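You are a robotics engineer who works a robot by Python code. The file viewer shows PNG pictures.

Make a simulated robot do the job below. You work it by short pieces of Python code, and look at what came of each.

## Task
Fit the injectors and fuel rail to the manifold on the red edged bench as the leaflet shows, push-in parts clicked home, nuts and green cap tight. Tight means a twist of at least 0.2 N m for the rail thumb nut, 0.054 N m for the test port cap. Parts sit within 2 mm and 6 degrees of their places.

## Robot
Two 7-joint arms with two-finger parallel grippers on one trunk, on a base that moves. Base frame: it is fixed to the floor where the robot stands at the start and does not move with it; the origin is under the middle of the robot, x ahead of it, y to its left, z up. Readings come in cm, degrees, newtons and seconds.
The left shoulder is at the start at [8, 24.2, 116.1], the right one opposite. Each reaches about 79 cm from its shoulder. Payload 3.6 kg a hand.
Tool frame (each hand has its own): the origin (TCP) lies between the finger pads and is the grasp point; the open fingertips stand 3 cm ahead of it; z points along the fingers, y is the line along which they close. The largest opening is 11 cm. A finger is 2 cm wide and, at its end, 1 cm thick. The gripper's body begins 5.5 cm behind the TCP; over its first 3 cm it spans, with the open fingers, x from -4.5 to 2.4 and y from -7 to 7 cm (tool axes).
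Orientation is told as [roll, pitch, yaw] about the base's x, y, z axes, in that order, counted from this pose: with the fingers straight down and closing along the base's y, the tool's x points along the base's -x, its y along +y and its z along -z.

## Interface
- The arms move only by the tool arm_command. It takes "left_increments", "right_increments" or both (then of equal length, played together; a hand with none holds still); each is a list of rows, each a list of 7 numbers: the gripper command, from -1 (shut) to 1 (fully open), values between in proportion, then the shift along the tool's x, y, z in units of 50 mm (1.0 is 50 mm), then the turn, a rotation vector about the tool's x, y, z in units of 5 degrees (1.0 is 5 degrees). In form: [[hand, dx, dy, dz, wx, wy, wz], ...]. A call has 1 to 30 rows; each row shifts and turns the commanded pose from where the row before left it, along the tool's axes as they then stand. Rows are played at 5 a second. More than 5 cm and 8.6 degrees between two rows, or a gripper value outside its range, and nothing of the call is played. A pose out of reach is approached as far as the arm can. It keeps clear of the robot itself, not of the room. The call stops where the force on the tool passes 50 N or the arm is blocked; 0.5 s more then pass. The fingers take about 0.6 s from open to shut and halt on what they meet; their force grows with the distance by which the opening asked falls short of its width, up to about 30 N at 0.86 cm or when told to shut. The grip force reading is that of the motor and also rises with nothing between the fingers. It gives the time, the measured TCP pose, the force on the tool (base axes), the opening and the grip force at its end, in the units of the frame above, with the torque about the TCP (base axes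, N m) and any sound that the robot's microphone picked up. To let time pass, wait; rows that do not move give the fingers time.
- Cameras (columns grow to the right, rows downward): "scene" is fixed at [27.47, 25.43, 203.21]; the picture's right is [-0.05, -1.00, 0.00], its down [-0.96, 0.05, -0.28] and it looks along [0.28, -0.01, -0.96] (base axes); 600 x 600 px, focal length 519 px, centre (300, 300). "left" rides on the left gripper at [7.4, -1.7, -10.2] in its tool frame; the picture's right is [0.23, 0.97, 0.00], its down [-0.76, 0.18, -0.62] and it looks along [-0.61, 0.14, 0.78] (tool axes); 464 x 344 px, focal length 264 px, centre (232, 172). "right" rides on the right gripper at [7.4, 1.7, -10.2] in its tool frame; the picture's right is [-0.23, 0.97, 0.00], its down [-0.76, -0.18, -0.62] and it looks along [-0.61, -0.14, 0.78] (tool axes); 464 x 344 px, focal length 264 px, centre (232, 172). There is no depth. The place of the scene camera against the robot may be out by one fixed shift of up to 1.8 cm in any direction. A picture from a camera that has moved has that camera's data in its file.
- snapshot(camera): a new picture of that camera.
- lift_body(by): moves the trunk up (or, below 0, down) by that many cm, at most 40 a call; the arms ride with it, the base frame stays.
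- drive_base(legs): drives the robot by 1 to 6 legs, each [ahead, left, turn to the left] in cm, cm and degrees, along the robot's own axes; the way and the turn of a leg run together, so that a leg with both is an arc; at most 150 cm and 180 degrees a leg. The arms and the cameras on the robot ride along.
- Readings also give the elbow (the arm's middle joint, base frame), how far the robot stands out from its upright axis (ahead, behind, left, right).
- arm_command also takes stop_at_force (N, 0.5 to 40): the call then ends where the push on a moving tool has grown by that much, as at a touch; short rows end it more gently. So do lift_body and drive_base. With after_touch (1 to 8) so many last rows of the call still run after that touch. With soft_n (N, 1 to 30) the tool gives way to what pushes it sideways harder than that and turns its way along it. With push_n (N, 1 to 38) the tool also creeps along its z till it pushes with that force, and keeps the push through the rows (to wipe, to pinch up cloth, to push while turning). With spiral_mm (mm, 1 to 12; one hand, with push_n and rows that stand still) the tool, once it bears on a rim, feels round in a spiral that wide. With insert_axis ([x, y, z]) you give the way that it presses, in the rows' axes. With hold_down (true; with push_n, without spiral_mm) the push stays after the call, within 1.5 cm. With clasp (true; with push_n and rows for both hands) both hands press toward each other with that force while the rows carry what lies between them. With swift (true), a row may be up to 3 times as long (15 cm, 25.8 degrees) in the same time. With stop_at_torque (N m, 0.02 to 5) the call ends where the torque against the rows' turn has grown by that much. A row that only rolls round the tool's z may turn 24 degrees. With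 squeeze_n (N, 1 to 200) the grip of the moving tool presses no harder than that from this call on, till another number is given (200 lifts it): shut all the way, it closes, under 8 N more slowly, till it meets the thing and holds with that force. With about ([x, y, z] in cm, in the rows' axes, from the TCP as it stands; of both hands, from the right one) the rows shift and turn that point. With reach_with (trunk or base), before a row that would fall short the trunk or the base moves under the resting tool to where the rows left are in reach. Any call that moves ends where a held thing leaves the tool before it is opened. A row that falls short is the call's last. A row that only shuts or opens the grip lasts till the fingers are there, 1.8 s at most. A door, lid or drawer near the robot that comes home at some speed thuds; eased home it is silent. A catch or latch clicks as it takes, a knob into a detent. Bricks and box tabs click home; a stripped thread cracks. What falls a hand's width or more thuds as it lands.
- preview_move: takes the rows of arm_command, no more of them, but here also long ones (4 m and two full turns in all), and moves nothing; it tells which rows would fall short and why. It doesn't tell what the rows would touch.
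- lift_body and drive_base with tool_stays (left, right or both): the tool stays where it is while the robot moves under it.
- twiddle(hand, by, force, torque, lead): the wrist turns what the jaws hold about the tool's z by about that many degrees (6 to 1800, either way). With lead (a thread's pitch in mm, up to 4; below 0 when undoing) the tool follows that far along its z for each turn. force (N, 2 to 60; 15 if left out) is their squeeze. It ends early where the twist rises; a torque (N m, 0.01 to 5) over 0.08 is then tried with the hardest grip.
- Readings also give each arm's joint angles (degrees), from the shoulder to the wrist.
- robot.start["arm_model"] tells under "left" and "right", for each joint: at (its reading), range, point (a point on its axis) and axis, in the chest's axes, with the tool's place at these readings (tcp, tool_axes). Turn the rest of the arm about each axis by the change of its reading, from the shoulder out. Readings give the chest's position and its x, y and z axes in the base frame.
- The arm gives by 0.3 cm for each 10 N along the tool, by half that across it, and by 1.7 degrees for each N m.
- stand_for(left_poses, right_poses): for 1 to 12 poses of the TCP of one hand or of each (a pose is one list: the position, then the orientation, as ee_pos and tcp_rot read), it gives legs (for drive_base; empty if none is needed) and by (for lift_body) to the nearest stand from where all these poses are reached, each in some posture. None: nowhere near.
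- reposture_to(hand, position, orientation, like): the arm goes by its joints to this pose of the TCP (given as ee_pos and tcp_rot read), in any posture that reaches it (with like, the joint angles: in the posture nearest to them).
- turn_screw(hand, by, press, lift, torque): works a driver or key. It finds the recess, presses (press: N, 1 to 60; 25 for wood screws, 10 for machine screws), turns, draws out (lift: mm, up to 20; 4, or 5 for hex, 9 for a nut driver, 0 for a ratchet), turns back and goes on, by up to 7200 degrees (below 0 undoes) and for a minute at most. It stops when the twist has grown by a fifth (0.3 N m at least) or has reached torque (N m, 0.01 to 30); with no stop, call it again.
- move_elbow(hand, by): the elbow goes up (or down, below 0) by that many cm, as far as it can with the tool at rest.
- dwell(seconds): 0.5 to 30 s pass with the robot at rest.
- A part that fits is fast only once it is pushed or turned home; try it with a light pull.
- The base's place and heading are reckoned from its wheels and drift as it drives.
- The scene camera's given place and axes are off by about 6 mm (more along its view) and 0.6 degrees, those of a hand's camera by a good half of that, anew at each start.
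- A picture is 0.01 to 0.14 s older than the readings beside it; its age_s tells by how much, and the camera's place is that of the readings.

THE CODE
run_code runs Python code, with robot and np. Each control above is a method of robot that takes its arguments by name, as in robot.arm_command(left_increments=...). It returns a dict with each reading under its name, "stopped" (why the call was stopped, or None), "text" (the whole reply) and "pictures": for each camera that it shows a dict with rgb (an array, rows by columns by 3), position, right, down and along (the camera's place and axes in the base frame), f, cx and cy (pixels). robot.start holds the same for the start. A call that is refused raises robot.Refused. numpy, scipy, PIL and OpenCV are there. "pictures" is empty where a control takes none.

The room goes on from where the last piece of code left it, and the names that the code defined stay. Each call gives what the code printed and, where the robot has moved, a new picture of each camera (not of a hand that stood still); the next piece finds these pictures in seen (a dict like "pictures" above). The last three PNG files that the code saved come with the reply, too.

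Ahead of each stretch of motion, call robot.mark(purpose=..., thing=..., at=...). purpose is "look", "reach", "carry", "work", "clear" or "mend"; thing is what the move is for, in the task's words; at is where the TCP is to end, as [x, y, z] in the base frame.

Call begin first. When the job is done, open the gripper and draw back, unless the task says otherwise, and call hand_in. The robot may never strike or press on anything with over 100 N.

Request:
begin()

```text
The code runs in /workdir/runs/start0.
clock: 0.0
left_ee_pos: [26.68, 36.77, 113.03]
left_tcp_rot: [0.0, 0.0, 0.0]
left_wrist_force: [0.6, -0.2, -0.2]
left_wrist_torque: [-0.03, 0.0, 0.01]
left_grip_width: 11.0
left_grip_force: 0.0
left_joint angles: [37.5, 139.8, -14.4, 136.9, 161.4, -87.6, 46.6]
left_elbow: [-0.53, 45.03, 138.0]
right_ee_pos: [34.62, 3.7, 115.29]
right_tcp_rot: [0.0, 0.0, 0.0]
right_wrist_force: [-0.9, -0.3, 0.4]
right_wrist_torque: [0.04, 0.0, -0.02]
right_grip_width: 11.0
right_grip_force: 0.1
right_joint angles: [139.5, 7.1, -95.5, 101.4, 159.6, -99.9, 120.6]
right_elbow: [32.45, -25.24, 135.95]
trunk travel left (down, up): [-27.8, 48.5]
robot x, y, heading: [0.03, -0.0, -0.1]
stands out: [40.9, 27.0, 52.4, 31.0]
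chest position: [6.13, 0.03, 116.5]
chest axes: [[0.9857, 0.0, -0.1685], [0.0, 1.0, -0.0002], [0.1685, 0.0002, 0.9857]]
at 0 s; pictures: scene, right, left
```

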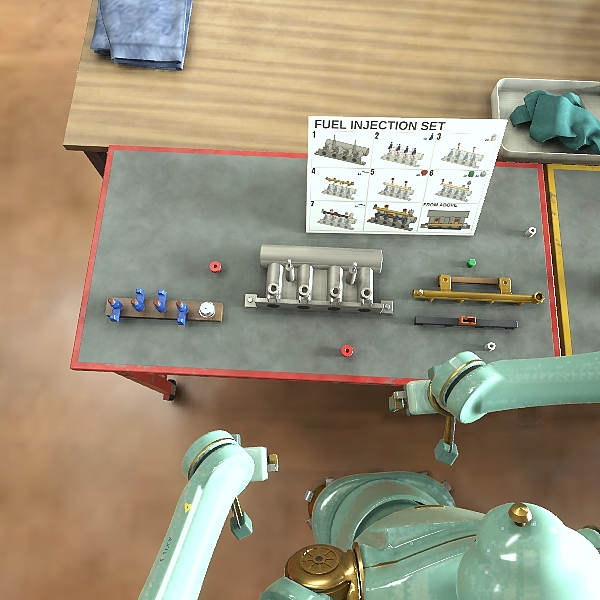

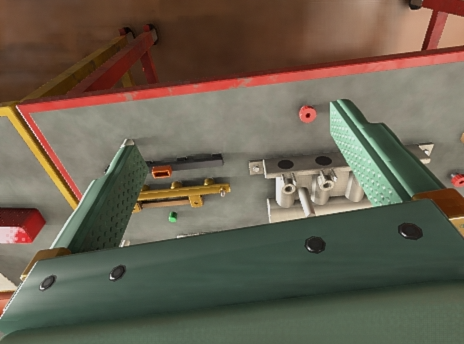

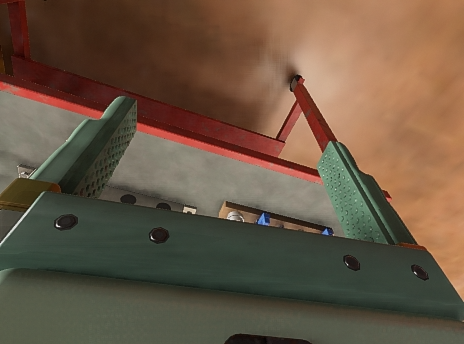

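```python
from PIL import Image
import json
print(robot.start.keys())
P=robot.start['pictures']
for k,v in P.items():
    print(k,{a:(b if a!='rgb' else b.shape) for a,b in v.items()})
def crop(rgb,box,s,name):
    im=Image.fromarray(rgb).crop(box); im=im.resize((int(im.width*s),int(im.height*s)),Image.BICUBIC); im.save(name)
sc=P['scene']['rgb']
crop(sc,(300,110,510,240),6,'a.png')
crop(sc,(90,230,410,380),4,'b.png')
crop(sc,(390,210,570,370),6,'c.png')
print(robot.start['arm_model'])
print([m for m in dir(robot) if not m.startswith('_')])
```

```text
dict_keys(['stopped', 'text', 'clock', 'left_ee_pos', 'left_tcp_rot', 'left_wrist_force', 'left_wrist_torque', 'left_grip_width', 'left_grip_force', 'left_joint angles', 'left_elbow', 'right_ee_pos', 'right_tcp_rot', 'right_wrist_force', 'right_wrist_torque', 'right_grip_width', 'right_grip_force', 'right_joint angles', 'right_elbow', 'trunk travel left (down, up)', 'robot x, y, heading', 'stands out', 'chest position', 'chest axes', 'pictures', 'arm_model'])
scene {'position': array([ 27.47,  25.43, 203.21]), 'right': array([-0.0505, -0.9987,  0.    ]), 'down': array([-0.9578,  0.0484, -0.2833]), 'along': array([ 0.2829, -0.0143, -0.959 ]), 'f': 518.6, 'cx': 300.0, 'cy': 300.0, 'age_s': 0.081, 'rgb': (600, 600, 3)}
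right {'position': array([ 27.22,   5.38, 125.54]), 'right': array([2.286e-01, 9.736e-01, 5.000e-04]), 'down': array([ 0.7608, -0.1789,  0.6238]), 'along': array([ 0.6074, -0.1422, -0.7815]), 'f': 263.8, 'cx': 232.0, 'cy': 172.0, 'age_s': 0.022, 'rgb': (344, 464, 3)}
left {'position': array([ 19.33,  34.97, 123.22]), 'right': array([-0.2257,  0.9742, -0.0013]), 'down': array([0.7614, 0.1772, 0.6236]), 'along': array([ 0.6077,  0.1398, -0.7818]), 'f': 263.8, 'cx': 232.0, 'cy': 172.0, 'age_s': 0.021, 'rgb': (344, 464, 3)}
{'left': {'at': [37.5, 139.8, -14.38, 136.94, 161.43, -87.62, 46.56], 'range': [[-66.0, 170.0], [-23.0, 147.0], [-147.0, 147.0], [2.0, 144.0], [-164.0, 164.0], [-164.0, 164.0], [-172.0, 172.0]], 'point': [[1.95, 17.35, 0.02], [1.95, 24.15, 0.02], [-2.4, 30.19, 5.7], [-10.04, 44.84, 20.28], [-0.54, 43.38, 21.3], [17.7, 36.68, 18.82], [18.62, 36.68, 13.4]], 'axis': [[0.0, -1.0, -0.0002], [0.7931, -0.0001, 0.6091], [0.4652, -0.6454, -0.6059], [0.1838, 0.7399, -0.6471], [-0.9311, 0.3421, 0.1267], [-0.7035, -0.596, 0.3872], [-0.1682, -0.0003, 0.9858]], 'slides': [False, False, False, False, False, False, False], 'tcp': [20.89, 36.68, 0.09], 'tool_axes': [[-0.9858, -0.0007, -0.1682], [-0.0007, 1.0, 0.0002], [0.1682, 0.0003, -0.9858]]}, 'right': {'at': [139.49, 7.11, -95.54, 101.38, 159.63, -99.91, 120.58], 'range': [[-66.0, 170.0], [-23.0, 147.0], [-147.0, 147.0], [2.0, 144.0], [-164.0, 164.0], [-164.0, 164.0], [-172.0, 172.0]], 'point': [[1.95, -17.39, 0.02], [1.95, -24.19, 0.02], [7.98, -25.35, 7.08], [22.5, -25.18, 23.65], [24.65, -15.82, 24.74], [25.1, 3.63, 22.42], [26.03, 3.63, 17.0]], 'axis': [[0.0, -1.0, -0.0002], [0.7606, 0.0001, -0.6493], [0.6443, -0.124, 0.7547], [-0.7492, 0.0957, 0.6554], [0.0233, 0.9927, -0.1183], [0.8194, 0.4409, -0.3663], [0.1695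, 0.0006, -0.9855]], 'slides': [False, False, False, False, False, False, False], 'tcp': [28.32, 3.64, 3.7], 'tool_axes': [[-0.9855, 0.0, -0.1695], [-0.0001, 1.0, 0.0006], [0.1695, 0.0006, -0.9855]]}}
['Refused', 'start']
at 0 s; pictures: a.png, b.png, c.png
```

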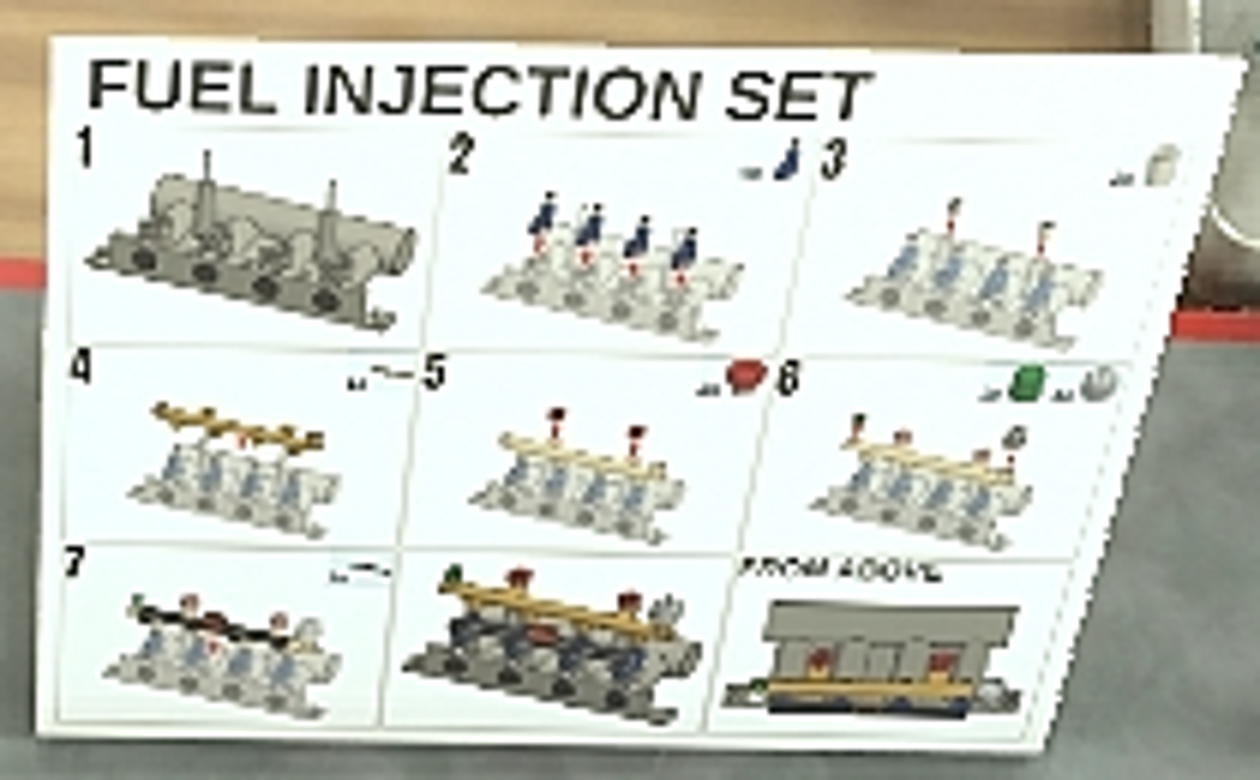

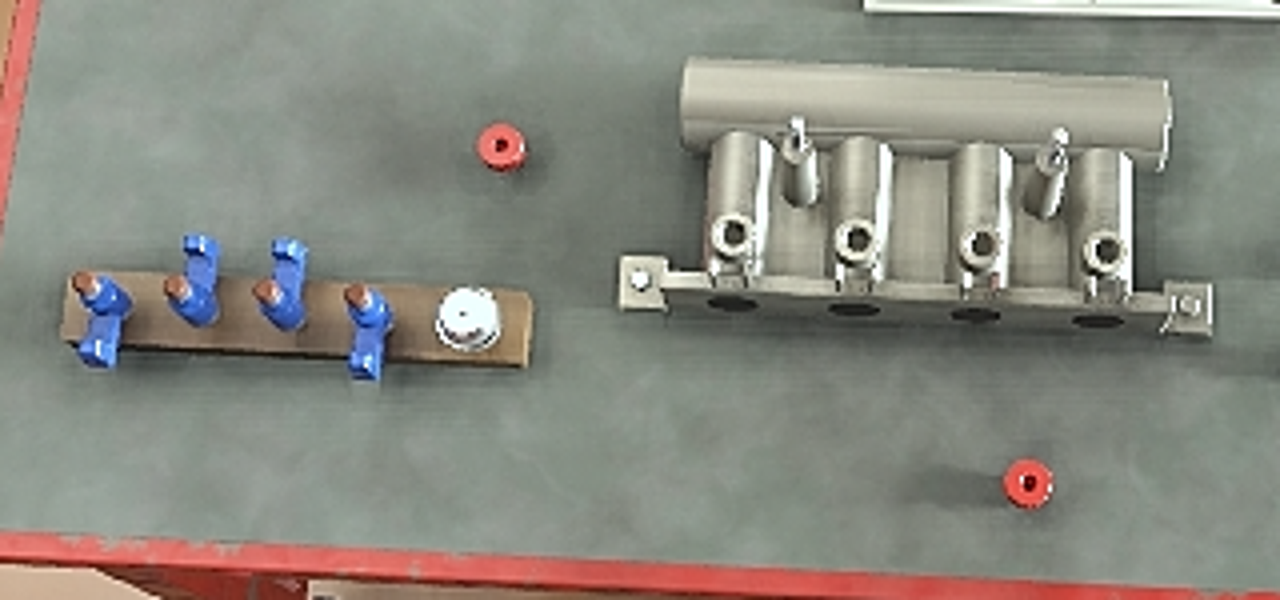

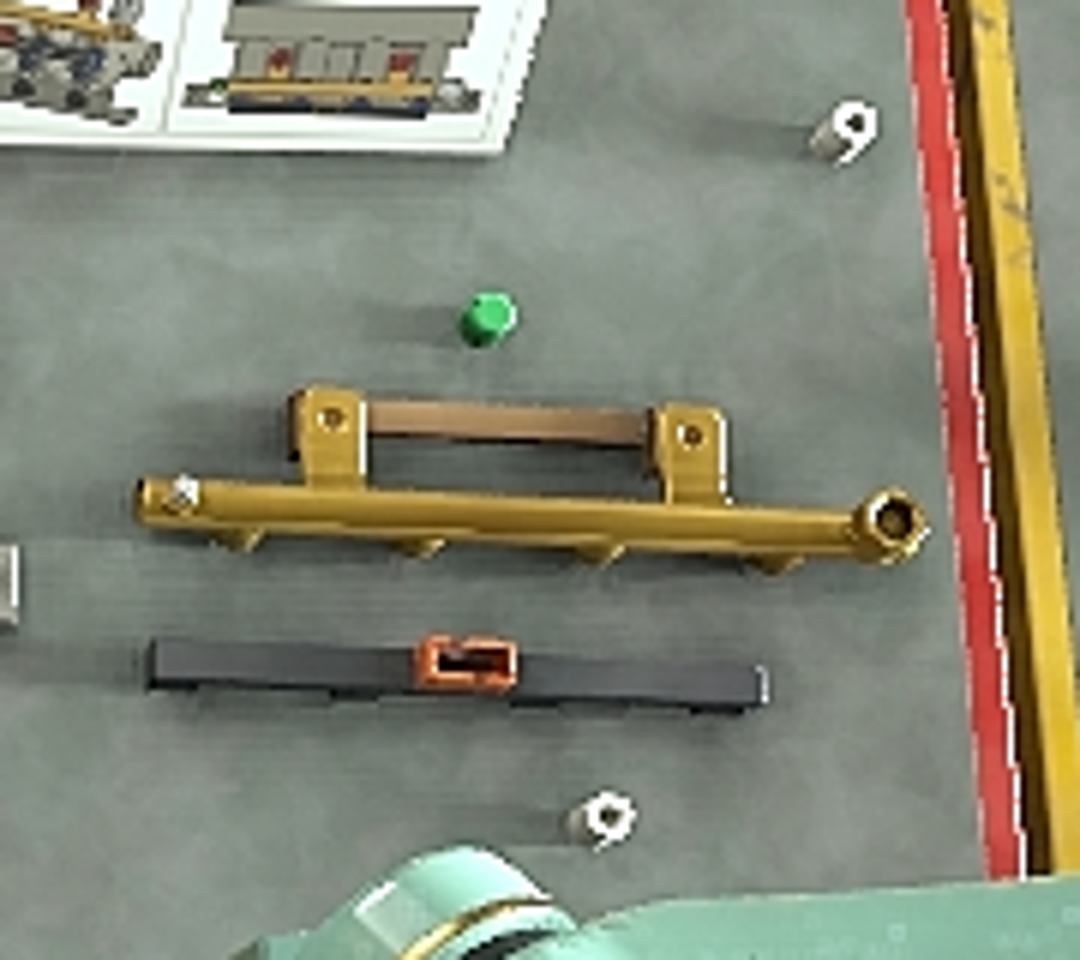

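```python
crop(P['right']['rgb'],(120,90,464,260),4,'a.png')
crop(P['left']['rgb'],(0,130,400,260),3,'b.png')
crop(sc,(305,125,410,235),10,'c.png')
```

```text
at 0 s; pictures: a.png, b.png, c.png
```

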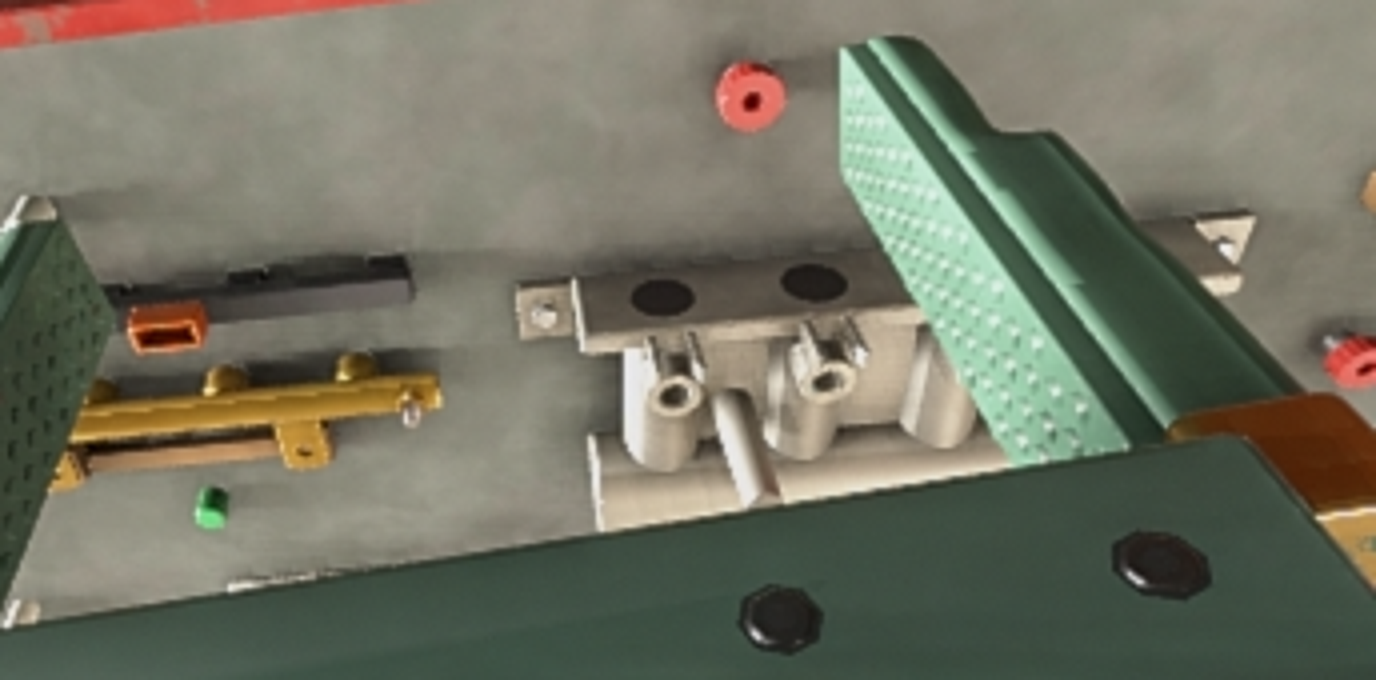

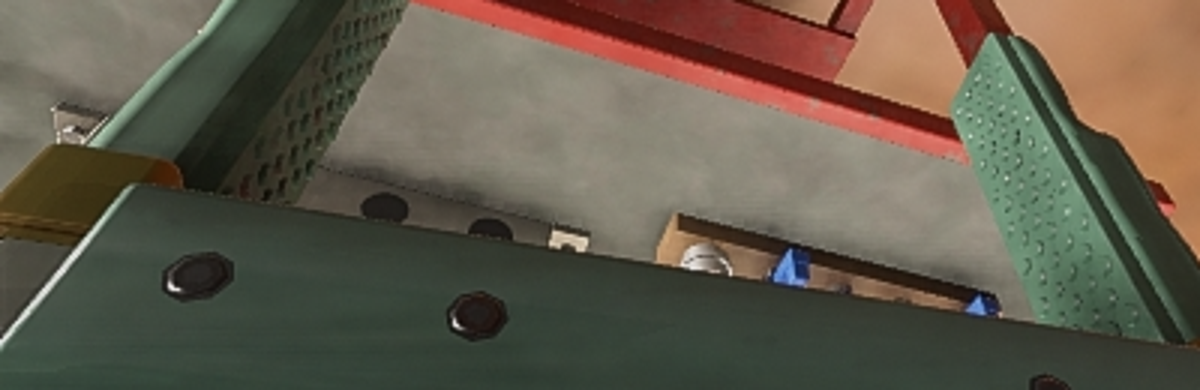

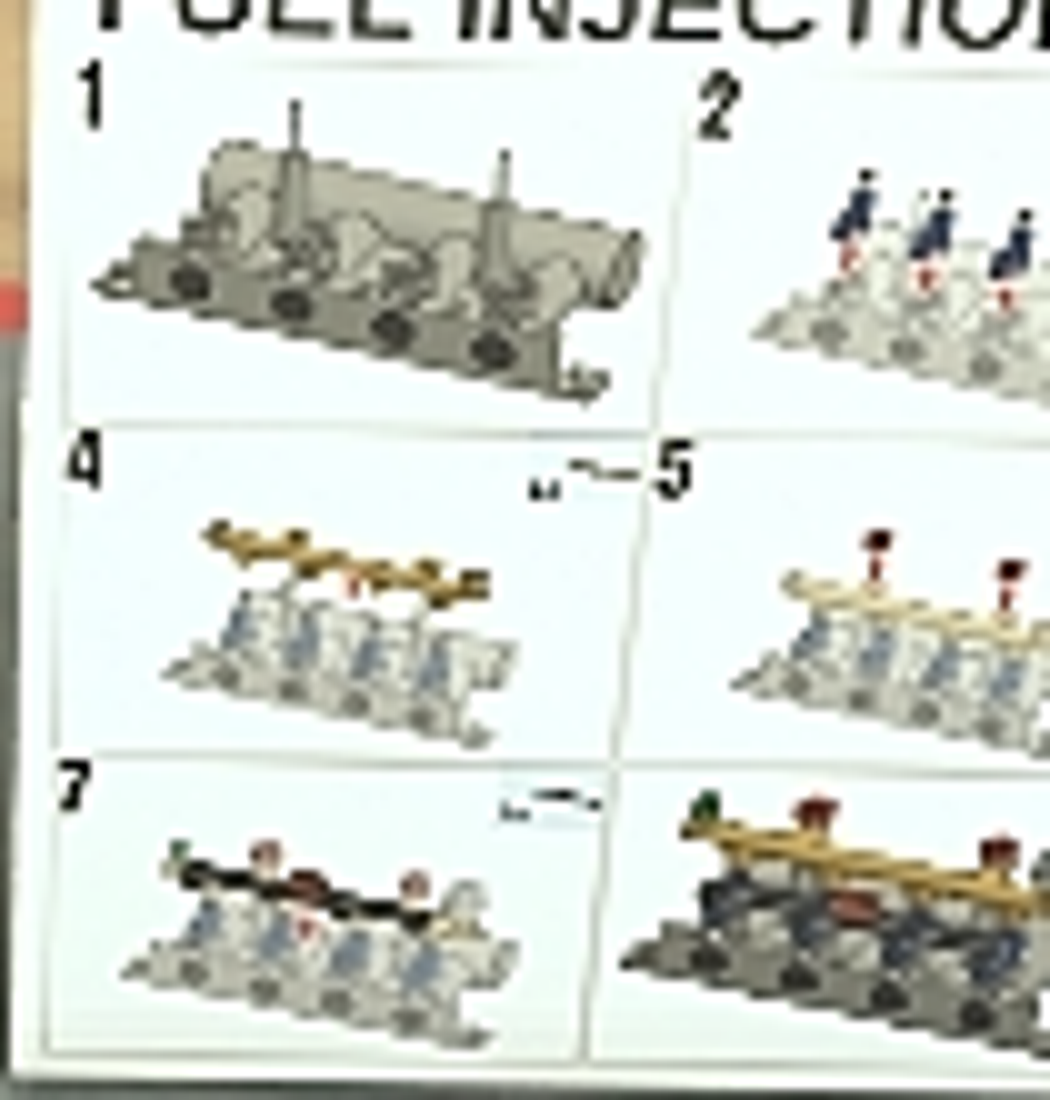

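```python
from scipy.spatial.transform import Rotation as Rot
np.set_printoptions(precision=2,suppress=True)
def ray(p,u,v):
    d=p['along']+p['right']*(u-p['cx'])/p['f']+p['down']*(v-p['cy'])/p['f']
    return np.array(p['position'],float),d/np.linalg.norm(d)
def tri(*obs):
    A=np.zeros((3,3));b=np.zeros(3);rs=[]
    for p,u,v in obs:
        o,d=ray(p,u,v);M=np.eye(3)-np.outer(d,d);A+=M;b+=M@o;rs.append((o,M))
    x=np.linalg.solve(A,b)
    return x,np.array([np.linalg.norm(M@(x-o)) for o,M in rs])
def onz(p,u,v,z):
    o,d=ray(p,u,v);return o+d*(z-o[2])/d[2]
def proj(p,X):
    d=np.array(X,float)-p['position'];z=d@p['along']
    return np.array([p['cx']+p['f']*(d@p['right'])/z,p['cy']+p['f']*(d@p['down'])/z]).T
S0=P['scene'];R0=P['right'];L0=P['left']
for n,a,b in [('nutA',(347.25,350.75),(308,115.25)),('boltR',(387.25,306.25),(256.25,168.25)),('boltL',(250,300.25),(426.25,151.75)),
 ('p4',(366.5,292.5),(288.75,189)),('p3',(335.5,291.25),(327,184.75)),('cap',(471.7,262.5),(172.75,218.5)),
 ('earhole',(390+332/6,210+418/6),(120+304/4,90+453/4)),('orange',(390+468/6,210+662/6),(120+168/4,90+338/4)),
 ('spacer',(390+609/6,210+817/6),(120+35/4,90+208/4))]:
    print(n,*tri((S0,*a),(R0,*b)))
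print(tri((S0,250,300.25),(L0,569/3,130+244/3)),tri((S0,250,300.25),(L0,569/3,130+244/3),(R0,426.25,151.75)))
print(tri((S0,387.25,306.25),(L0,72/3,130+132/3),(R0,256.25,168.25)))
print(tri((L0,569/3,130+244/3),(R0,426.25,151.75)),tri((L0,72/3,130+132/3),(R0,256.25,168.25)))
```

```text
nutA [49.65 13.29 85.07] [0.13 0.13]
boltR [60.25  2.74 83.26] [0.04 0.04]
boltL [63.59 35.53 83.26] [0.25 0.25]
p4 [62.32  8.21 88.63] [0.06 0.06]
p3 [63.07 15.32 88.41] [0.08 0.08]
cap [ 70.15 -18.97  83.76] [0.05 0.05]
earhole [ 65.81 -11.7   84.55] [0.07 0.07]
orange [ 55.01 -14.88  86.61] [0.07 0.07]
spacer [ 49.96 -21.57  80.34] [0.31 0.31]
(array([63.43, 35.62, 83.15]), array([0.08, 0.08])) (array([63.63, 35.56, 83.08]), array([0.22, 0.1 , 0.29]))
(array([60.2 ,  2.71, 83.25]), array([0.08, 0.1 , 0.05]))
(array([63.98, 35.59, 82.83]), array([0.15, 0.15])) (array([60.16,  2.68, 83.28]), array([0.07, 0.07]))
at 0 s; pictures: none, as the robot has not moved
```

```python
def cropL(rgb,box,s,name):
    im=Image.fromarray(rgb).crop(box); im=im.resize((int(im.width*s),int(im.height*s)),Image.LANCZOS); im.save(name)
acc=[robot.snapshot(camera='scene') for i in range(6)]
print(acc[0].keys())
ims=[a['pictures']['scene']['rgb'].astype(float) for a in acc]
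print(np.abs(ims[0]-ims[1]).mean())
avg=np.mean(ims,0).astype(np.uint8)
cropL(avg,(360,195,480,238),11,'a.png')
cropL(avg,(405,128,505,203),12,'b.png')
cropL(avg,(100,280,230,330),10,'c.png')
for n,uv,z in [('benchFL',(71,368),82.4),('benchFR',(560,388),82.4),('benchBL',(108,146),82.4),('benchBR',(543,164),82.4),
 ('leafBL',(306,232.5),82.4),('leafBR',(474,235.5),82.4),('nutB',(215.3,266.5),85),('p1',(273.3,288.5),88.5),('p2',(304.5,290.3),88.5),
 ('inj1',(111,301),89),('inj2',(134,302.5),89),('inj3',(156.5,303),89),('inj4',(179,304.3),89),('reg',(206,308.5),87),
 ('sp1',(390+609/6,210+817/6),84.5),('sp2',(390+855/6,210+123/6),84.5),('railL',(390+140/6,210+500/6),85),('railR',(390+893/6,210+518/6),86),
 ('harL',(390+150/6,210+660/6),85),('harR',(390+768/6,210+685/6),85),('stud1',(289.3,260),96),('stud2',(355,263),96),('basefront',(380,472),25)]:
    print(n,onz(S0,*uv,z))
```

```text
dict_keys(['stopped', 'text', 'taken', 'pictures'])
0.7894111111111111
benchFL [49.25 77.95 82.4 ]
benchFR [ 38.87 -35.36  82.4 ]
benchBL [108.39  72.53  82.4 ]
benchBR [ 97.17 -42.16  82.4 ]
leafBL [80.79 21.22 82.4 ]
leafBR [ 77.83 -21.05  82.4 ]
nutB [71.83 43.74 85.  ]
p1 [64.4  29.77 88.5 ]
p2 [63.6  22.56 88.5 ]
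inj1 [63.11 67.06 89.  ]
inj2 [62.49 61.77 89.  ]
inj3 [62.11 56.62 89.  ]
inj4 [61.54 51.46 89.  ]
reg [60.8  45.63 87.  ]
sp1 [ 49.06 -20.26  84.5 ]
sp2 [ 77.56 -34.96  84.5 ]
railL [62.63 -3.42 85.  ]
railR [ 60.1  -32.69  86.  ]
harL [56.08 -3.08 85.  ]
harR [ 53.86 -27.08  85.  ]
stud1 [68.4  25.72 96.  ]
stud2 [66.97 11.31 96.  ]
basefront [20.27 -0.35 25.  ]
at 0 s; pictures: a.png, b.png, c.png
```

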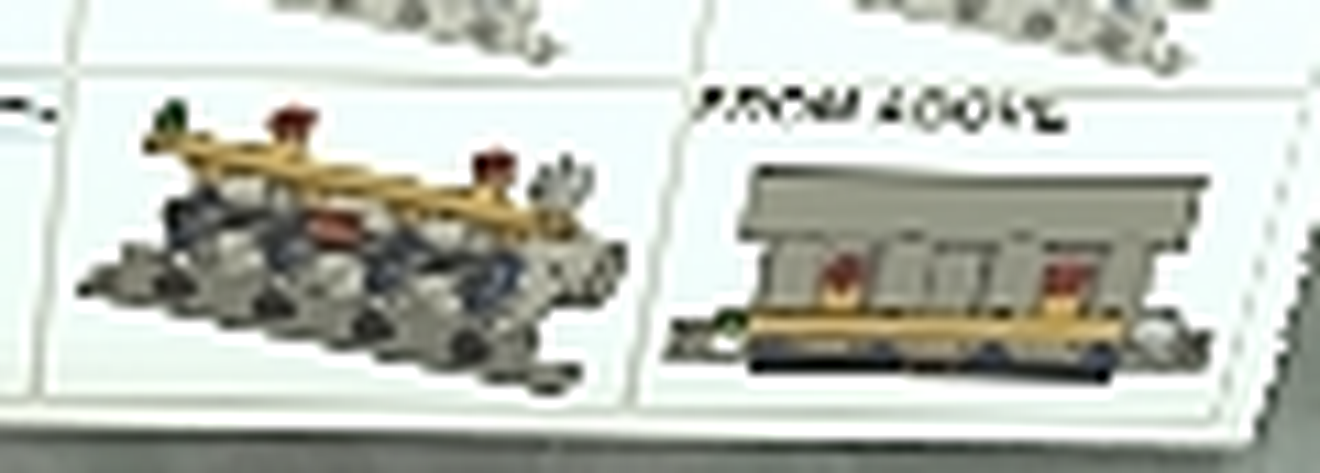

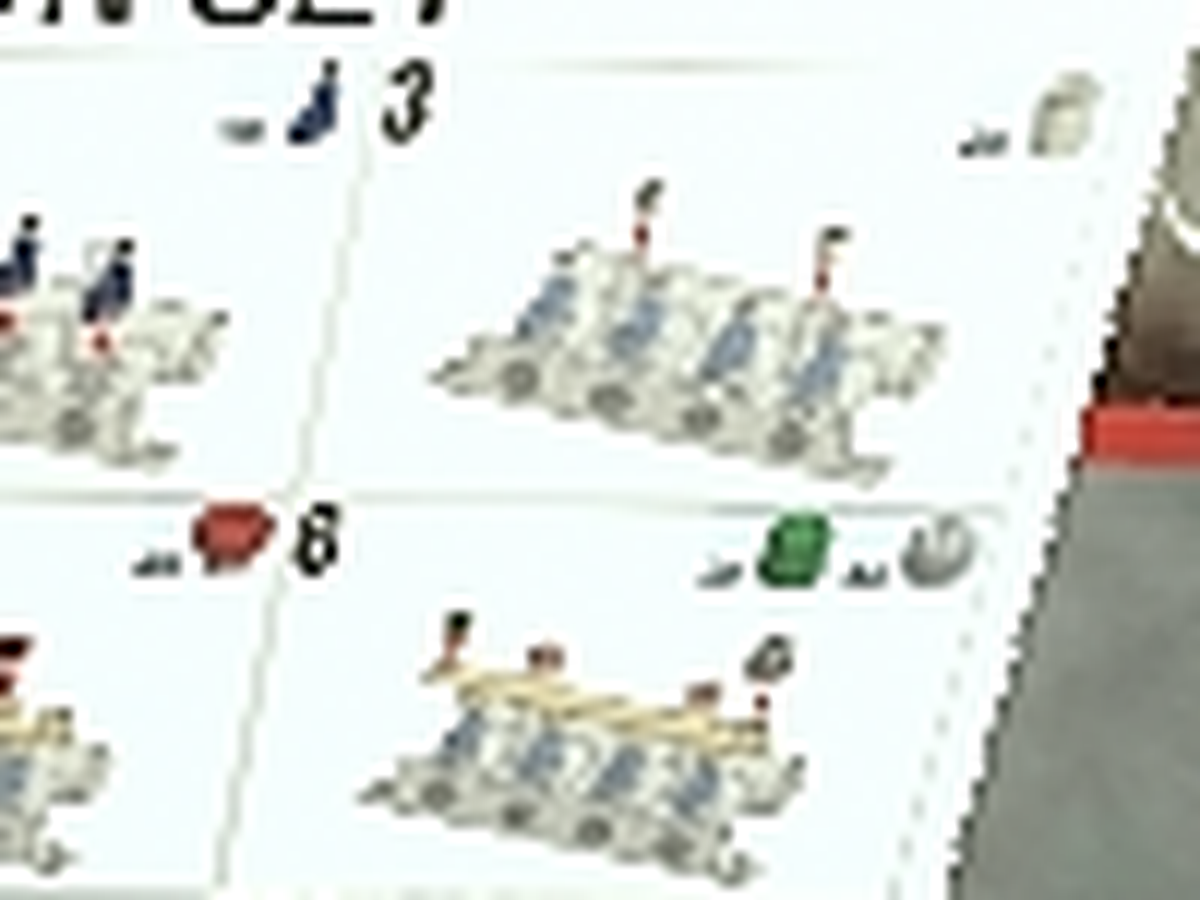

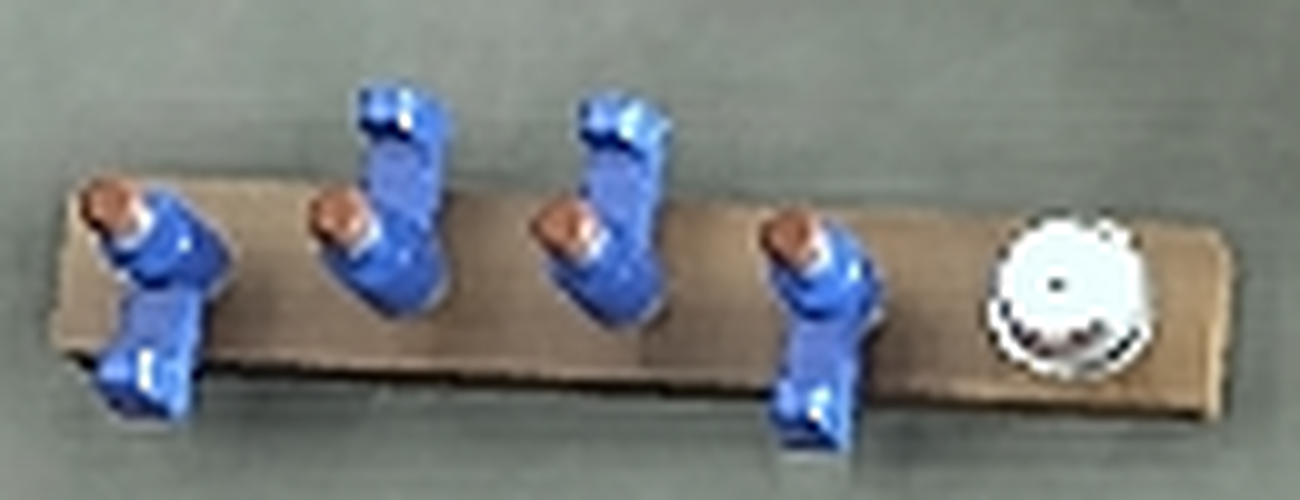

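```python
import inspect
Lp=[[63,67,90,0,0,-5],[62.5,61.8,90,0,0,175],[62.3,8.2,96,0,0,-6],[64.4,29.8,96,0,0,-6],[71.8,43.7,85.5,0,0,0],[61.5,1.5,104,0,0,-30],[68.4,25.7,104,0,0,0]]
Rp=[[49,-20,85.5,0,0,0],[77.5,-35,85.5,0,0,0],[68.4,25.7,100,0,0,30],[61.3,-17,86,0,0,85],[63.3,19,100,0,0,85],[64.7,33,104,0,0,30],[49.6,13.3,85.5,0,0,0]]
def sf(**k):
    try:
        r=robot.stand_for(**k);print(r)
    except Exception as e: print('E',e)
sf(left_poses=Lp)
sf(right_poses=Rp)
sf(left_poses=Lp,right_poses=Rp)
sf(left_poses=Lp,right_poses=Rp[:1]+Rp[2:])
sf(right_poses=Rp[1:2])
print(robot.start['text'])
```

```text
{'stopped': None, 'text': 'legs: [[15.0, 15.0, 0.0], [0.0, 0.0, -15.0]]\nby: 0.0', 'legs': [[15.0, 15.0, 0.0], [0.0, 0.0, -15.0]], 'by': 0.0, 'pictures': {}}
{'stopped': None, 'text': 'legs: [[22.5, 7.5, 0.0], [0.0, 0.0, 30.0]]\nby: 10.0', 'legs': [[22.5, 7.5, 0.0], [0.0, 0.0, 30.0]], 'by': 10.0, 'pictures': {}}
{'stopped': None, 'text': 'legs: [[22.5, 7.5, 0.0], [0.0, 0.0, 15.0]]\nby: 10.0', 'legs': [[22.5, 7.5, 0.0], [0.0, 0.0, 15.0]], 'by': 10.0, 'pictures': {}}
{'stopped': None, 'text': 'legs: [[30.0, 15.0, 0.0]]\nby: 20.0', 'legs': [[30.0, 15.0, 0.0]], 'by': 20.0, 'pictures': {}}
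{'stopped': None, 'text': 'legs: [[22.5, -7.5, 0.0]]\nby: 0.0', 'legs': [[22.5, -7.5, 0.0]], 'by': 0.0, 'pictures': {}}
clock: 0.0
left_ee_pos: [26.68, 36.77, 113.03]
left_tcp_rot: [0.0, 0.0, 0.0]
left_wrist_force: [0.6, -0.2, -0.2]
left_wrist_torque: [-0.03, 0.0, 0.01]
left_grip_width: 11.0
left_grip_force: 0.0
left_joint angles: [37.5, 139.8, -14.4, 136.9, 161.4, -87.6, 46.6]
left_elbow: [-0.53, 45.03, 138.0]
right_ee_pos: [34.62, 3.7, 115.29]
right_tcp_rot: [0.0, 0.0, 0.0]
right_wrist_force: [-0.9, -0.3, 0.4]
right_wrist_torque: [0.04, 0.0, -0.02]
right_grip_width: 11.0
right_grip_force: 0.1
right_joint angles: [139.5, 7.1, -95.5, 101.4, 159.6, -99.9, 120.6]
right_elbow: [32.45, -25.24, 135.95]
trunk travel left (down, up): [-27.8, 48.5]
robot x, y, heading: [0.03, -0.0, -0.1]
stands out: [40.9, 27.0, 52.4, 31.0]
chest position: [6.13, 0.03, 116.5]
chest axes: [[0.9857, 0.0, -0.1685], [0.0, 1.0, -0.0002], [0.1685, 0.0002, 0.9857]]
at 0 s; pictures: scene
```

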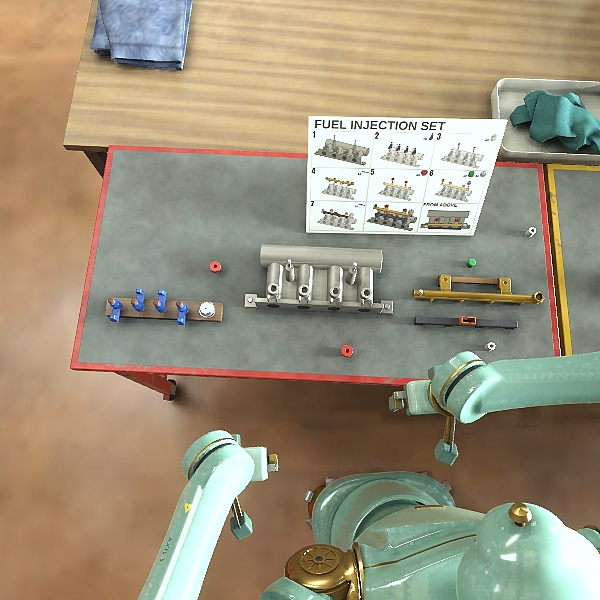

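```python
AM=robot.start['arm_model']
RB=np.diag([-1.,1,-1])
def eul2R(e): return Rot.from_euler('xyz',e,degrees=True).as_matrix()@RB
def R2eul(R): return Rot.from_matrix(R@RB.T).as_euler('xyz',degrees=True)
def Rz(a): return Rot.from_euler('z',a,degrees=True).as_matrix()
def rv(v): return Rot.from_rotvec(v).as_matrix()
def fk(h,q):
    m=AM[h];R=np.eye(3);t=np.zeros(3);ax=[];pt=[]
    for i in range(7):
        a=np.array(m['axis'][i],float);a/=np.linalg.norm(a);p=np.array(m['point'][i],float)
        ax.append(R@a);pt.append(R@p+t)
        Ri=rv(a*np.radians(q[i]-m['at'][i]));ti=p-Ri@p
        t=R@ti+t;R=R@Ri
    return R@np.array(m['tcp'])+t,R@np.array(m['tool_axes']).T,np.array(ax),np.array(pt)
CP=np.array(robot.start['chest position']);CA=np.array(robot.start['chest axes']).T
for h in ['left','right']:
    p,R,ax,pt=fk(h,AM[h]['at']);print(CA@p+CP,R2eul(CA@R),CA@pt[1]+CP, CA@pt[5]+CP,np.linalg.norm(pt[3]-pt[1]),np.linalg.norm(pt[5]-pt[3]),np.linalg.norm(p-pt[5]))
    print(pt@CA.T+CP)
def ik(h,p,R,q0,cp=CP,ca=CA,it=100):
    p=ca.T@(np.array(p)-cp);R=ca.T@R;q=np.array(q0,float);rg=np.array(AM[h]['range'])
    for k in range(it):
        pp,RR,ax,pt=fk(h,q);e=np.r_[p-pp,20*Rot.from_matrix(R@RR.T).as_rotvec()]
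        if np.linalg.norm(e)<0.02:break
        J=np.r_[np.cross(ax,pp-pt).T,20*ax.T]
        dq=np.degrees(J.T@np.linalg.solve(J@J.T+2*np.eye(6),e));dq*=min(1,15/np.abs(dq).max())
        q=np.clip(q+dq,rg[:,0]+1,rg[:,1]-1)
    return q,np.linalg.norm(e)
# max horizontal reach with a vertical tool
for h in ['left','right']:
  for z in [85,95,105]:
    sh=CA@np.array(AM[h]['point'][1])+CP
    for d in np.arange(45,70,1.):
        q,e=ik(h,[sh[0]+d,sh[1],z],eul2R([0,0,0]),AM[h]['at'] if d==45 else q)
        if e>0.1: print(h,z,d-1,q);break
```

```text
[ 26.74  36.71 113.06] [0.01 0.02 0.04] [  8.06  24.18 116.19] [ 26.75  36.71 132.06] 31.341726180923736 28.952112185469304 18.999710524110625
[[  8.06  17.38 116.19]
 [  8.06  24.18 116.19]
 [  4.72  30.22 122.52]
 [ -0.35  44.87 138.17]
 [  9.19  43.41 137.58]
 [ 26.75  36.71 132.06]
 [ 26.74  36.71 126.56]]
[ 34.67   3.67 115.37] [ 0.02 -0.06  0.  ] [  8.06 -24.16 116.2 ] [ 34.65   3.66 134.37] 31.331445865136832 28.95322089163829 18.994917741332813
[[  8.06 -17.36 116.19]
 [  8.06 -24.16 116.2 ]
 [ 15.19 -25.32 122.14]
 [ 32.29 -25.15 136.03]
 [ 34.6  -15.79 136.74]
 [ 34.65   3.66 134.37]
 [ 34.65   3.66 128.87]]
left 85 44.0 [-65.   146.    43.85  89.94 121.75 -61.61  63.65]
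left 95 49.0 [-65.   146.    60.13  78.95 132.16 -85.81  63.98]
left 105 50.0 [ -60.73  146.     70.88   73.47  141.2  -105.62   70.07]
right 85 59.0 [ 88.47   7.87 -93.02  16.41 118.49 -92.03  36.09]
right 95 60.0 [  98.31    5.97  -96.81   12.53  129.05 -104.08   39.13]
right 105 59.0 [ 107.75    5.29  -96.97   11.11  137.85 -118.8    45.98]
at 0 s; pictures: none, as the robot has not moved
```

```python
ST={k:v for k,v in robot.start.items()}
def pose(h,s=None):
    s=s or ST
    return np.array(s[h+'_ee_pos'],float),eul2R(s[h+'_tcp_rot'])
def row(g,p0,R0,p1,R1):
    return [float(g)]+list(R0.T@(p1-p0)/5)+list(np.degrees(Rot.from_matrix(R0.T@R1).as_rotvec())/5)
def prev(h,wps,stand=None,start=None):
    p,R=start or pose(h);rows=[]
    for w in wps:
        p1=np.array(w[:3],float);R1=eul2R(w[3:6])
        if stand is not None:
            Q=Rz(-stand[2]);p1=Q@(p1-np.array([stand[0],stand[1],0]));R1=Q@R1
        rows.append(row(1,p,R,p1,R1));p,R=p1,R1
    r=robot.preview_move(**{h+'_increments':rows});return r['text']
stand=(21,16,-5)
print(prev('left',[[61.5,51.5,100,0,0,-5],[61.5,51.5,90,0,0,-5],[61.5,51.5,104,0,0,-5],[62.3,8.2,104,0,0,-6],[62.3,8.2,94,0,0,-6],[62.3,8.2,104,0,0,-6],[62,40,104,0,0,-90],[62.1,56.6,104,0,0,-185],[62.1,56.6,90,0,0,-185]],stand))
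print(prev('left',[[61.5,51.5,100,0,0,-5],[62,40,104,0,0,90],[62.1,56.6,104,0,0,175],[62.1,56.6,90,0,0,175]],stand))
print(prev('right',[[49,-20,100,0,0,0],[49,-20,85.5,0,0,0],[49,-20,106,0,0,0],[68.4,25.7,106,0,0,20],[68.4,25.7,98,0,0,20],[68.4,25.7,106,0,0,20],[77.5,-35,100,0,0,-20],[77.5,-35,85.5,0,0,-20],[61.3,-17,100,0,0,85],[61.3,-17,86,0,0,85],[61.3,-17,106,0,0,85],[63.3,19,106,0,0,85],[63.3,19,99,0,0,85],[64.7,33,106,0,0,30],[49.6,13.3,85.5,0,0,0]],stand))
```

```text
left hand would fall short: row 4, 5, 6, 7 (row 4: the arm would meet the other arm; short by 17.5 cm and 0.0 degrees; another posture of the arm reaches the last pose; with reach_with the robot looks for a place from which the rows are in reach)
left hand would fall short: row 3, 4 (row 3: joint 2, 7 at its end (1 is at the shoulder); short by 7.6 cm and 40.0 degrees; another posture of the arm reaches the last pose; with reach_with the robot looks for a place from which the rows are in reach)
right hand would fall short: row 14, 15 (row 14: joint 2 at its end (1 is at the shoulder); short by 2.2 cm and 7.0 degrees; the last pose is in reach with the trunk moved by 5.0 cm; with reach_with the robot looks for a place from which the rows are in reach)
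at 0 s; pictures: scene
```

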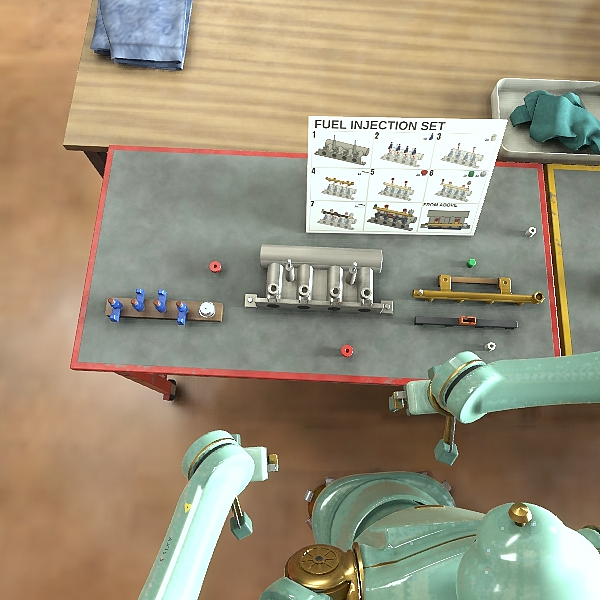

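```python
def chest_at(stand):
    return Rz(stand[2])@CP+np.array([stand[0],stand[1],0]),Rz(stand[2])@CA
rng=np.random.default_rng(0)
def sols(h,w,cp,ca,n=60):
    rg=np.array(AM[h]['range']);out=[]
    for i in range(n):
        q0=rng.uniform(rg[:,0],rg[:,1])
        q,e=ik(h,w[:3],eul2R(w[3:]),q0,cp,ca,60)
        if e<0.1:
            el=ca@fk(h,q)[3][3]+cp
            out.append((np.min(np.r_[q-rg[:,0],rg[:,1]-q]),q,el))
    out.sort(key=lambda t:-t[0]);return out
cp,ca=chest_at(stand)
for w in [[61.5,51.5,100,0,0,-5],[62.3,8.2,96,0,0,-6],[62.1,56.6,90,0,0,-185],[61.5,2,106,0,0,-30]]:
    print(w)
    for m,q,el in sols('left',w,cp,ca)[:9]: print('  ',round(m),q.round(),el.round())
for w in [[49,-20,85.5,0,0,0],[63.3,19,99,0,0,85],[64.7,33,104,0,0,30],[77.5,-35,85.5,0,0,-20]]:
    print(w)
    for m,q,el in sols('right',w,cp,ca)[:9]: print('  ',round(m),q.round(),el.round())
```

```text
[61.5, 51.5, 100, 0, 0, -5]
   19 [ 132.   85. -118.  125.  131. -112.   76.] [ 39.  70. 118.]
   19 [ -7. 104.  15. 125. 129. -97.  68.] [ 39.  69. 123.]
   19 [ -9. 103.  17. 125. 129. -98.  69.] [ 39.  69. 123.]
   19 [  57.   83.  -39.  125.  134. -124.   83.] [ 39.  70. 114.]
   19 [  35.   73.  -11.  125.  144. -145.   97.] [ 40.  68. 109.]
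   19 [ -22.   98.   34.  125.  130. -106.   73.] [ 39.  70. 120.]
   11 [ -3. 136.  -9. 125. 136. -56.  40.] [ 41.  60. 137.]
   6 [ 153.   83. -141.  125.  130. -108.   74.] [ 39.  70. 119.]
   4 [  33.   70.   -7.  125. -160.  153.  155.] [ 41.  68. 107.]
[62.3, 8.2, 96, 0, 0, -6]
   29 [ 100.    6.  -93.   97. -124.  106. -124.] [ 62.  37. 116.]
   29 [  94.    6.  -86.   97. -133.  115. -128.] [ 62.  37. 113.]
   29 [ 103.    6.  -96.   97.  124. -102.  121.] [ 62.  37. 118.]
   29 [ 103.    6.  -96.   97. -118.  101. -121.] [ 62.  37. 118.]
   28 [ 110.    5. -103.   97. -108.   91. -118.] [ 62.  36. 121.]
   23 [ 123.   -0. -117.   97.  -88.   73. -116.] [ 60.  34. 127.]
   19 [ 130.   -4. -124.   97.  139.  -64.   98.] [ 58.  32. 130.]
   18 [  77.    2.  -68.   97.  127. -146.  144.] [ 60.  35. 105.]
   17 [ 132.   -6. -127.   97.  -71.   61. -118.] [ 57.  32. 131.]
[62.1, 56.6, 90, 0, 0, -185]
   26 [  76.   89.  -80.  118.  111.  -93. -123.] [ 37.  70. 115.]
   26 [ 109.   89. -113.  118. -124.   92.    2.] [ 37.  70. 116.]
   26 [  99.   89. -103.  118.  111.  -93. -123.] [ 37.  70. 115.]
   26 [  65.   89.  -69.  118. -125.   94.    1.] [ 37.  70. 115.]
   26 [  55.   89.  -58.  118. -125.   94.    1.] [ 37.  70. 115.]
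   26 [-15. 115.  -6. 118. -99.  60.  13.] [ 42.  67. 127.]
   26 [ -15.  113.   -5.  118. -100.   63.   13.] [ 41.  67. 126.]
   26 [  76.   89.  -80.  118. -125.   93.    1.] [ 37.  70. 115.]
   26 [  20.   87.  -22.  118. -128.   97.   -0.] [ 37.  70. 114.]
[61.5, 2, 106, 0, 0, -30]
   17 [ 120.   -6.  -96.   83.  143. -102.   93.] [ 59.  31. 127.]
   16 [ 125.   -7. -102.   83.  146.  -96.   88.] [ 58.  31. 129.]
   16 [ 104.   -7.  -78.   83.  138. -127.  110.] [ 61.  30. 119.]
   16 [ 126.   -7. -103.   83.  147.  -95.   87.] [ 58.  30. 129.]
   15 [ 131.   -8. -108.   83.  -81.   88. -150.] [ 57.  30. 131.]
   14 [ 106.   -6.  -81.   83. -128.  123. -158.] [ 61.  31. 120.]
   13 [ 106.   -6.  -80.   83. -129.  124. -159.] [ 61.  30. 120.]
   12 [ 104.   -7.  -79.   83. -132.  127. -160.] [ 61.  30. 119.]
   12 [ 104.   -7.  -78.   83. -132.  127. -160.] [ 61.  30. 119.]
[49, -20, 85.5, 0, 0, 0]
   7 [ 22.  80. -36. 137.  96. -99.  78.] [ 28. -39. 110.]
   7 [-39. 110.  14. 137.  88. -65.  77.] [ 35. -39. 122.]
   7 [-53. 101.  32. 137.  91. -77.  77.] [ 32. -40. 117.]
   7 [ 54.  83. -71. 137.  94. -91.  78.] [ 29. -40. 112.]
   7 [ 60.  84. -77. 137.  94. -90.  78.] [ 30. -40. 113.]
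   7 [-35. 128.   1. 137.  81. -44.  80.] [ 40. -35. 128.]
   7 [ 42.  83. -58. 137.  95. -93.  78.] [ 29. -40. 112.]
   7 [ -35.  122.    4.  137. -123.   51. -129.] [ 38. -36. 126.]
   7 [   0.   50.    0.  137.  111. -144.   89.] [ 24. -32.  96.]
[63.3, 19, 99, 0, 0, 85]
   22 [ 112.    1. -100.   92. -107.   96.  150.] [ 58.  -9. 122.]
   22 [  92.    1.  -79.   92. -142.  127.  135.] [ 58.  -9. 113.]
   14 [  89.   -0.  -75.   92. -150.  133.  130.] [ 58.  -9. 111.]
   2 [ 149.  -21. -140.   92.  -31.   53.  131.] [ 48.   2. 136.]
   1 [  84.   -2.  -70.   92. -163.  144.  121.] [ 57.  -8. 109.]
   1 [  84.   -2.  -70.   92. -163.  144.  121.] [ 57.  -8. 109.]
   1 [  84.   -2.  -70.   92. -163.  144.  121.] [ 57.  -8. 109.]
   1 [  84.   -2.  -70.   92. -163.  144.  121.] [ 57.  -8. 109.]
[64.7, 33, 104, 0, 0, 30]
[77.5, -35, 85.5, 0, 0, -20]
   40 [  74.   39.  -52.   42.   96. -107.   46.] [ 49. -28. 107.]
   40 [  66.   26.   -8.   42.   63. -122.   43.] [ 51. -24. 103.]
   40 [  66.   22.    5.   42.   51. -124.   39.] [ 51. -23. 102.]
   40 [  72.   37.  -44.   42.   90. -111.   46.] [ 49. -28. 106.]
   40 [  71.   36.  -42.   42.   89. -111.   46.] [ 49. -28. 106.]
   40 [  66.   27.   -9.   42.   64. -122.   43.] [ 51. -24. 103.]
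   40 [ 86.  42. -86.  42. 115. -94.  43.] [ 50. -29. 110.]
   40 [  66.   20.    8.   42.   48. -124.   38.] [ 52. -22. 102.]
   39 [  66.   19.   13.   42.   42. -125.   36.] [ 52. -22. 102.]
at 0 s; pictures: none, as the robot has not moved
```

```python
def ikm(h,p,R,q0,cp,ca,it=60):
    # IK with null-space push away from the limits
    p=ca.T@(np.array(p)-cp);R=ca.T@R;q=np.array(q0,float);rg=np.array(AM[h]['range'])
    for k in range(it):
        pp,RR,ax,pt=fk(h,q);e=np.r_[p-pp,20*Rot.from_matrix(R@RR.T).as_rotvec()]
        J=np.r_[np.cross(ax,pp-pt).T,20*ax.T];Ji=J.T@np.linalg.inv(J@J.T+1*np.eye(6))
        g=np.exp(-(q-rg[:,0])/10)-np.exp(-(rg[:,1]-q)/10)
        dq=np.degrees(Ji@e)
        if k<it-6: dq=dq+(np.eye(7)-Ji@J)@g*25
        dq*=min(1,15/max(1e-9,np.abs(dq).max()))
        q=np.clip(q+dq,rg[:,0],rg[:,1])
    return q,np.linalg.norm(e),np.min(np.r_[q-rg[:,0],rg[:,1]-q])
LW=[[63,67,90,0,0,-5],[61.5,51.5,102,0,0,-5],[62.3,8.2,103,0,0,-6],[61.5,2,108,0,0,-40]]
RW=[[49,-20,85.5,0,0,0],[77.5,-35,85.5,0,0,-10],[68.4,25.7,105,0,0,30],[64.7,33,108,0,0,45]]
import time;t=time.time()
for st in [(18,14,5),(21,14,5),(21,16,0),(21,12,5),(21,12,10),(21,16,5),(19,14,10),(23,15,3)]:
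  for dz in [0,8]:
    cp,ca=chest_at(st);cp=cp+[0,0,dz];o=[]
    for h,W in (('left',LW),('right',RW)):
        for w in W:
            q,e,m=ikm(h,w[:3],eul2R(w[3:]),[95,30,-85,90,120,-100,70],cp,ca,30)
            o.append(round(m) if e<0.15 else -round(e,1))
    print(st,dz,[float(x) for x in o])
print(time.time()-t)
cropL(sc,(280,440,600,600),4,'a.png')
```

```text
(18, 14, 5) 0 [48.0, 30.0, 19.0, 6.0, 4.0, 48.0, 18.0, 3.0]
(18, 14, 5) 8 [56.0, 35.0, 19.0, 7.0, 14.0, 33.0, 19.0, 5.0]
(21, 14, 5) 0 [48.0, 29.0, 20.0, 8.0, -0.5, 50.0, 20.0, 6.0]
(21, 14, 5) 8 [57.0, 28.0, 20.0, 8.0, 9.0, 50.0, 21.0, 7.0]
(21, 16, 0) 0 [46.0, 23.0, 23.0, 10.0, 4.0, 49.0, 16.0, 2.0]
(21, 16, 0) 8 [52.0, 23.0, 22.0, 11.0, 13.0, 35.0, 17.0, 4.0]
(21, 12, 5) 0 [48.0, 29.0, 23.0, 12.0, -1.8, 50.0, 16.0, 1.0]
(21, 12, 5) 8 [55.0, 30.0, 23.0, 12.0, 8.0, 54.0, 17.0, 2.0]
(21, 12, 10) 0 [48.0, 30.0, 17.0, 5.0, -3.6, 49.0, 24.0, 9.0]
(21, 12, 10) 8 [56.0, 35.0, 17.0, 6.0, 6.0, 53.0, 24.0, 10.0]
(21, 16, 5) 0 [49.0, 27.0, 16.0, 4.0, 1.0, 49.0, 24.0, 10.0]
(21, 16, 5) 8 [56.0, 27.0, 16.0, 4.0, 11.0, 44.0, 24.0, 11.0]
(19, 14, 10) 0 [49.0, 30.0, 12.0, -0.5, 0.0, 48.0, 27.0, 13.0]
(19, 14, 10) 8 [57.0, 38.0, 12.0, 0.0, 10.0, 47.0, 28.0, 14.0]
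(23, 15, 3) 0 [46.0, 22.0, 21.0, 9.0, -1.4, 50.0, 20.0, 6.0]
(23, 15, 3) 8 [51.0, 22.0, 21.0, 9.0, 8.0, 53.0, 20.0, 7.0]
3.2917675971984863
at 0 s; pictures: a.png
```

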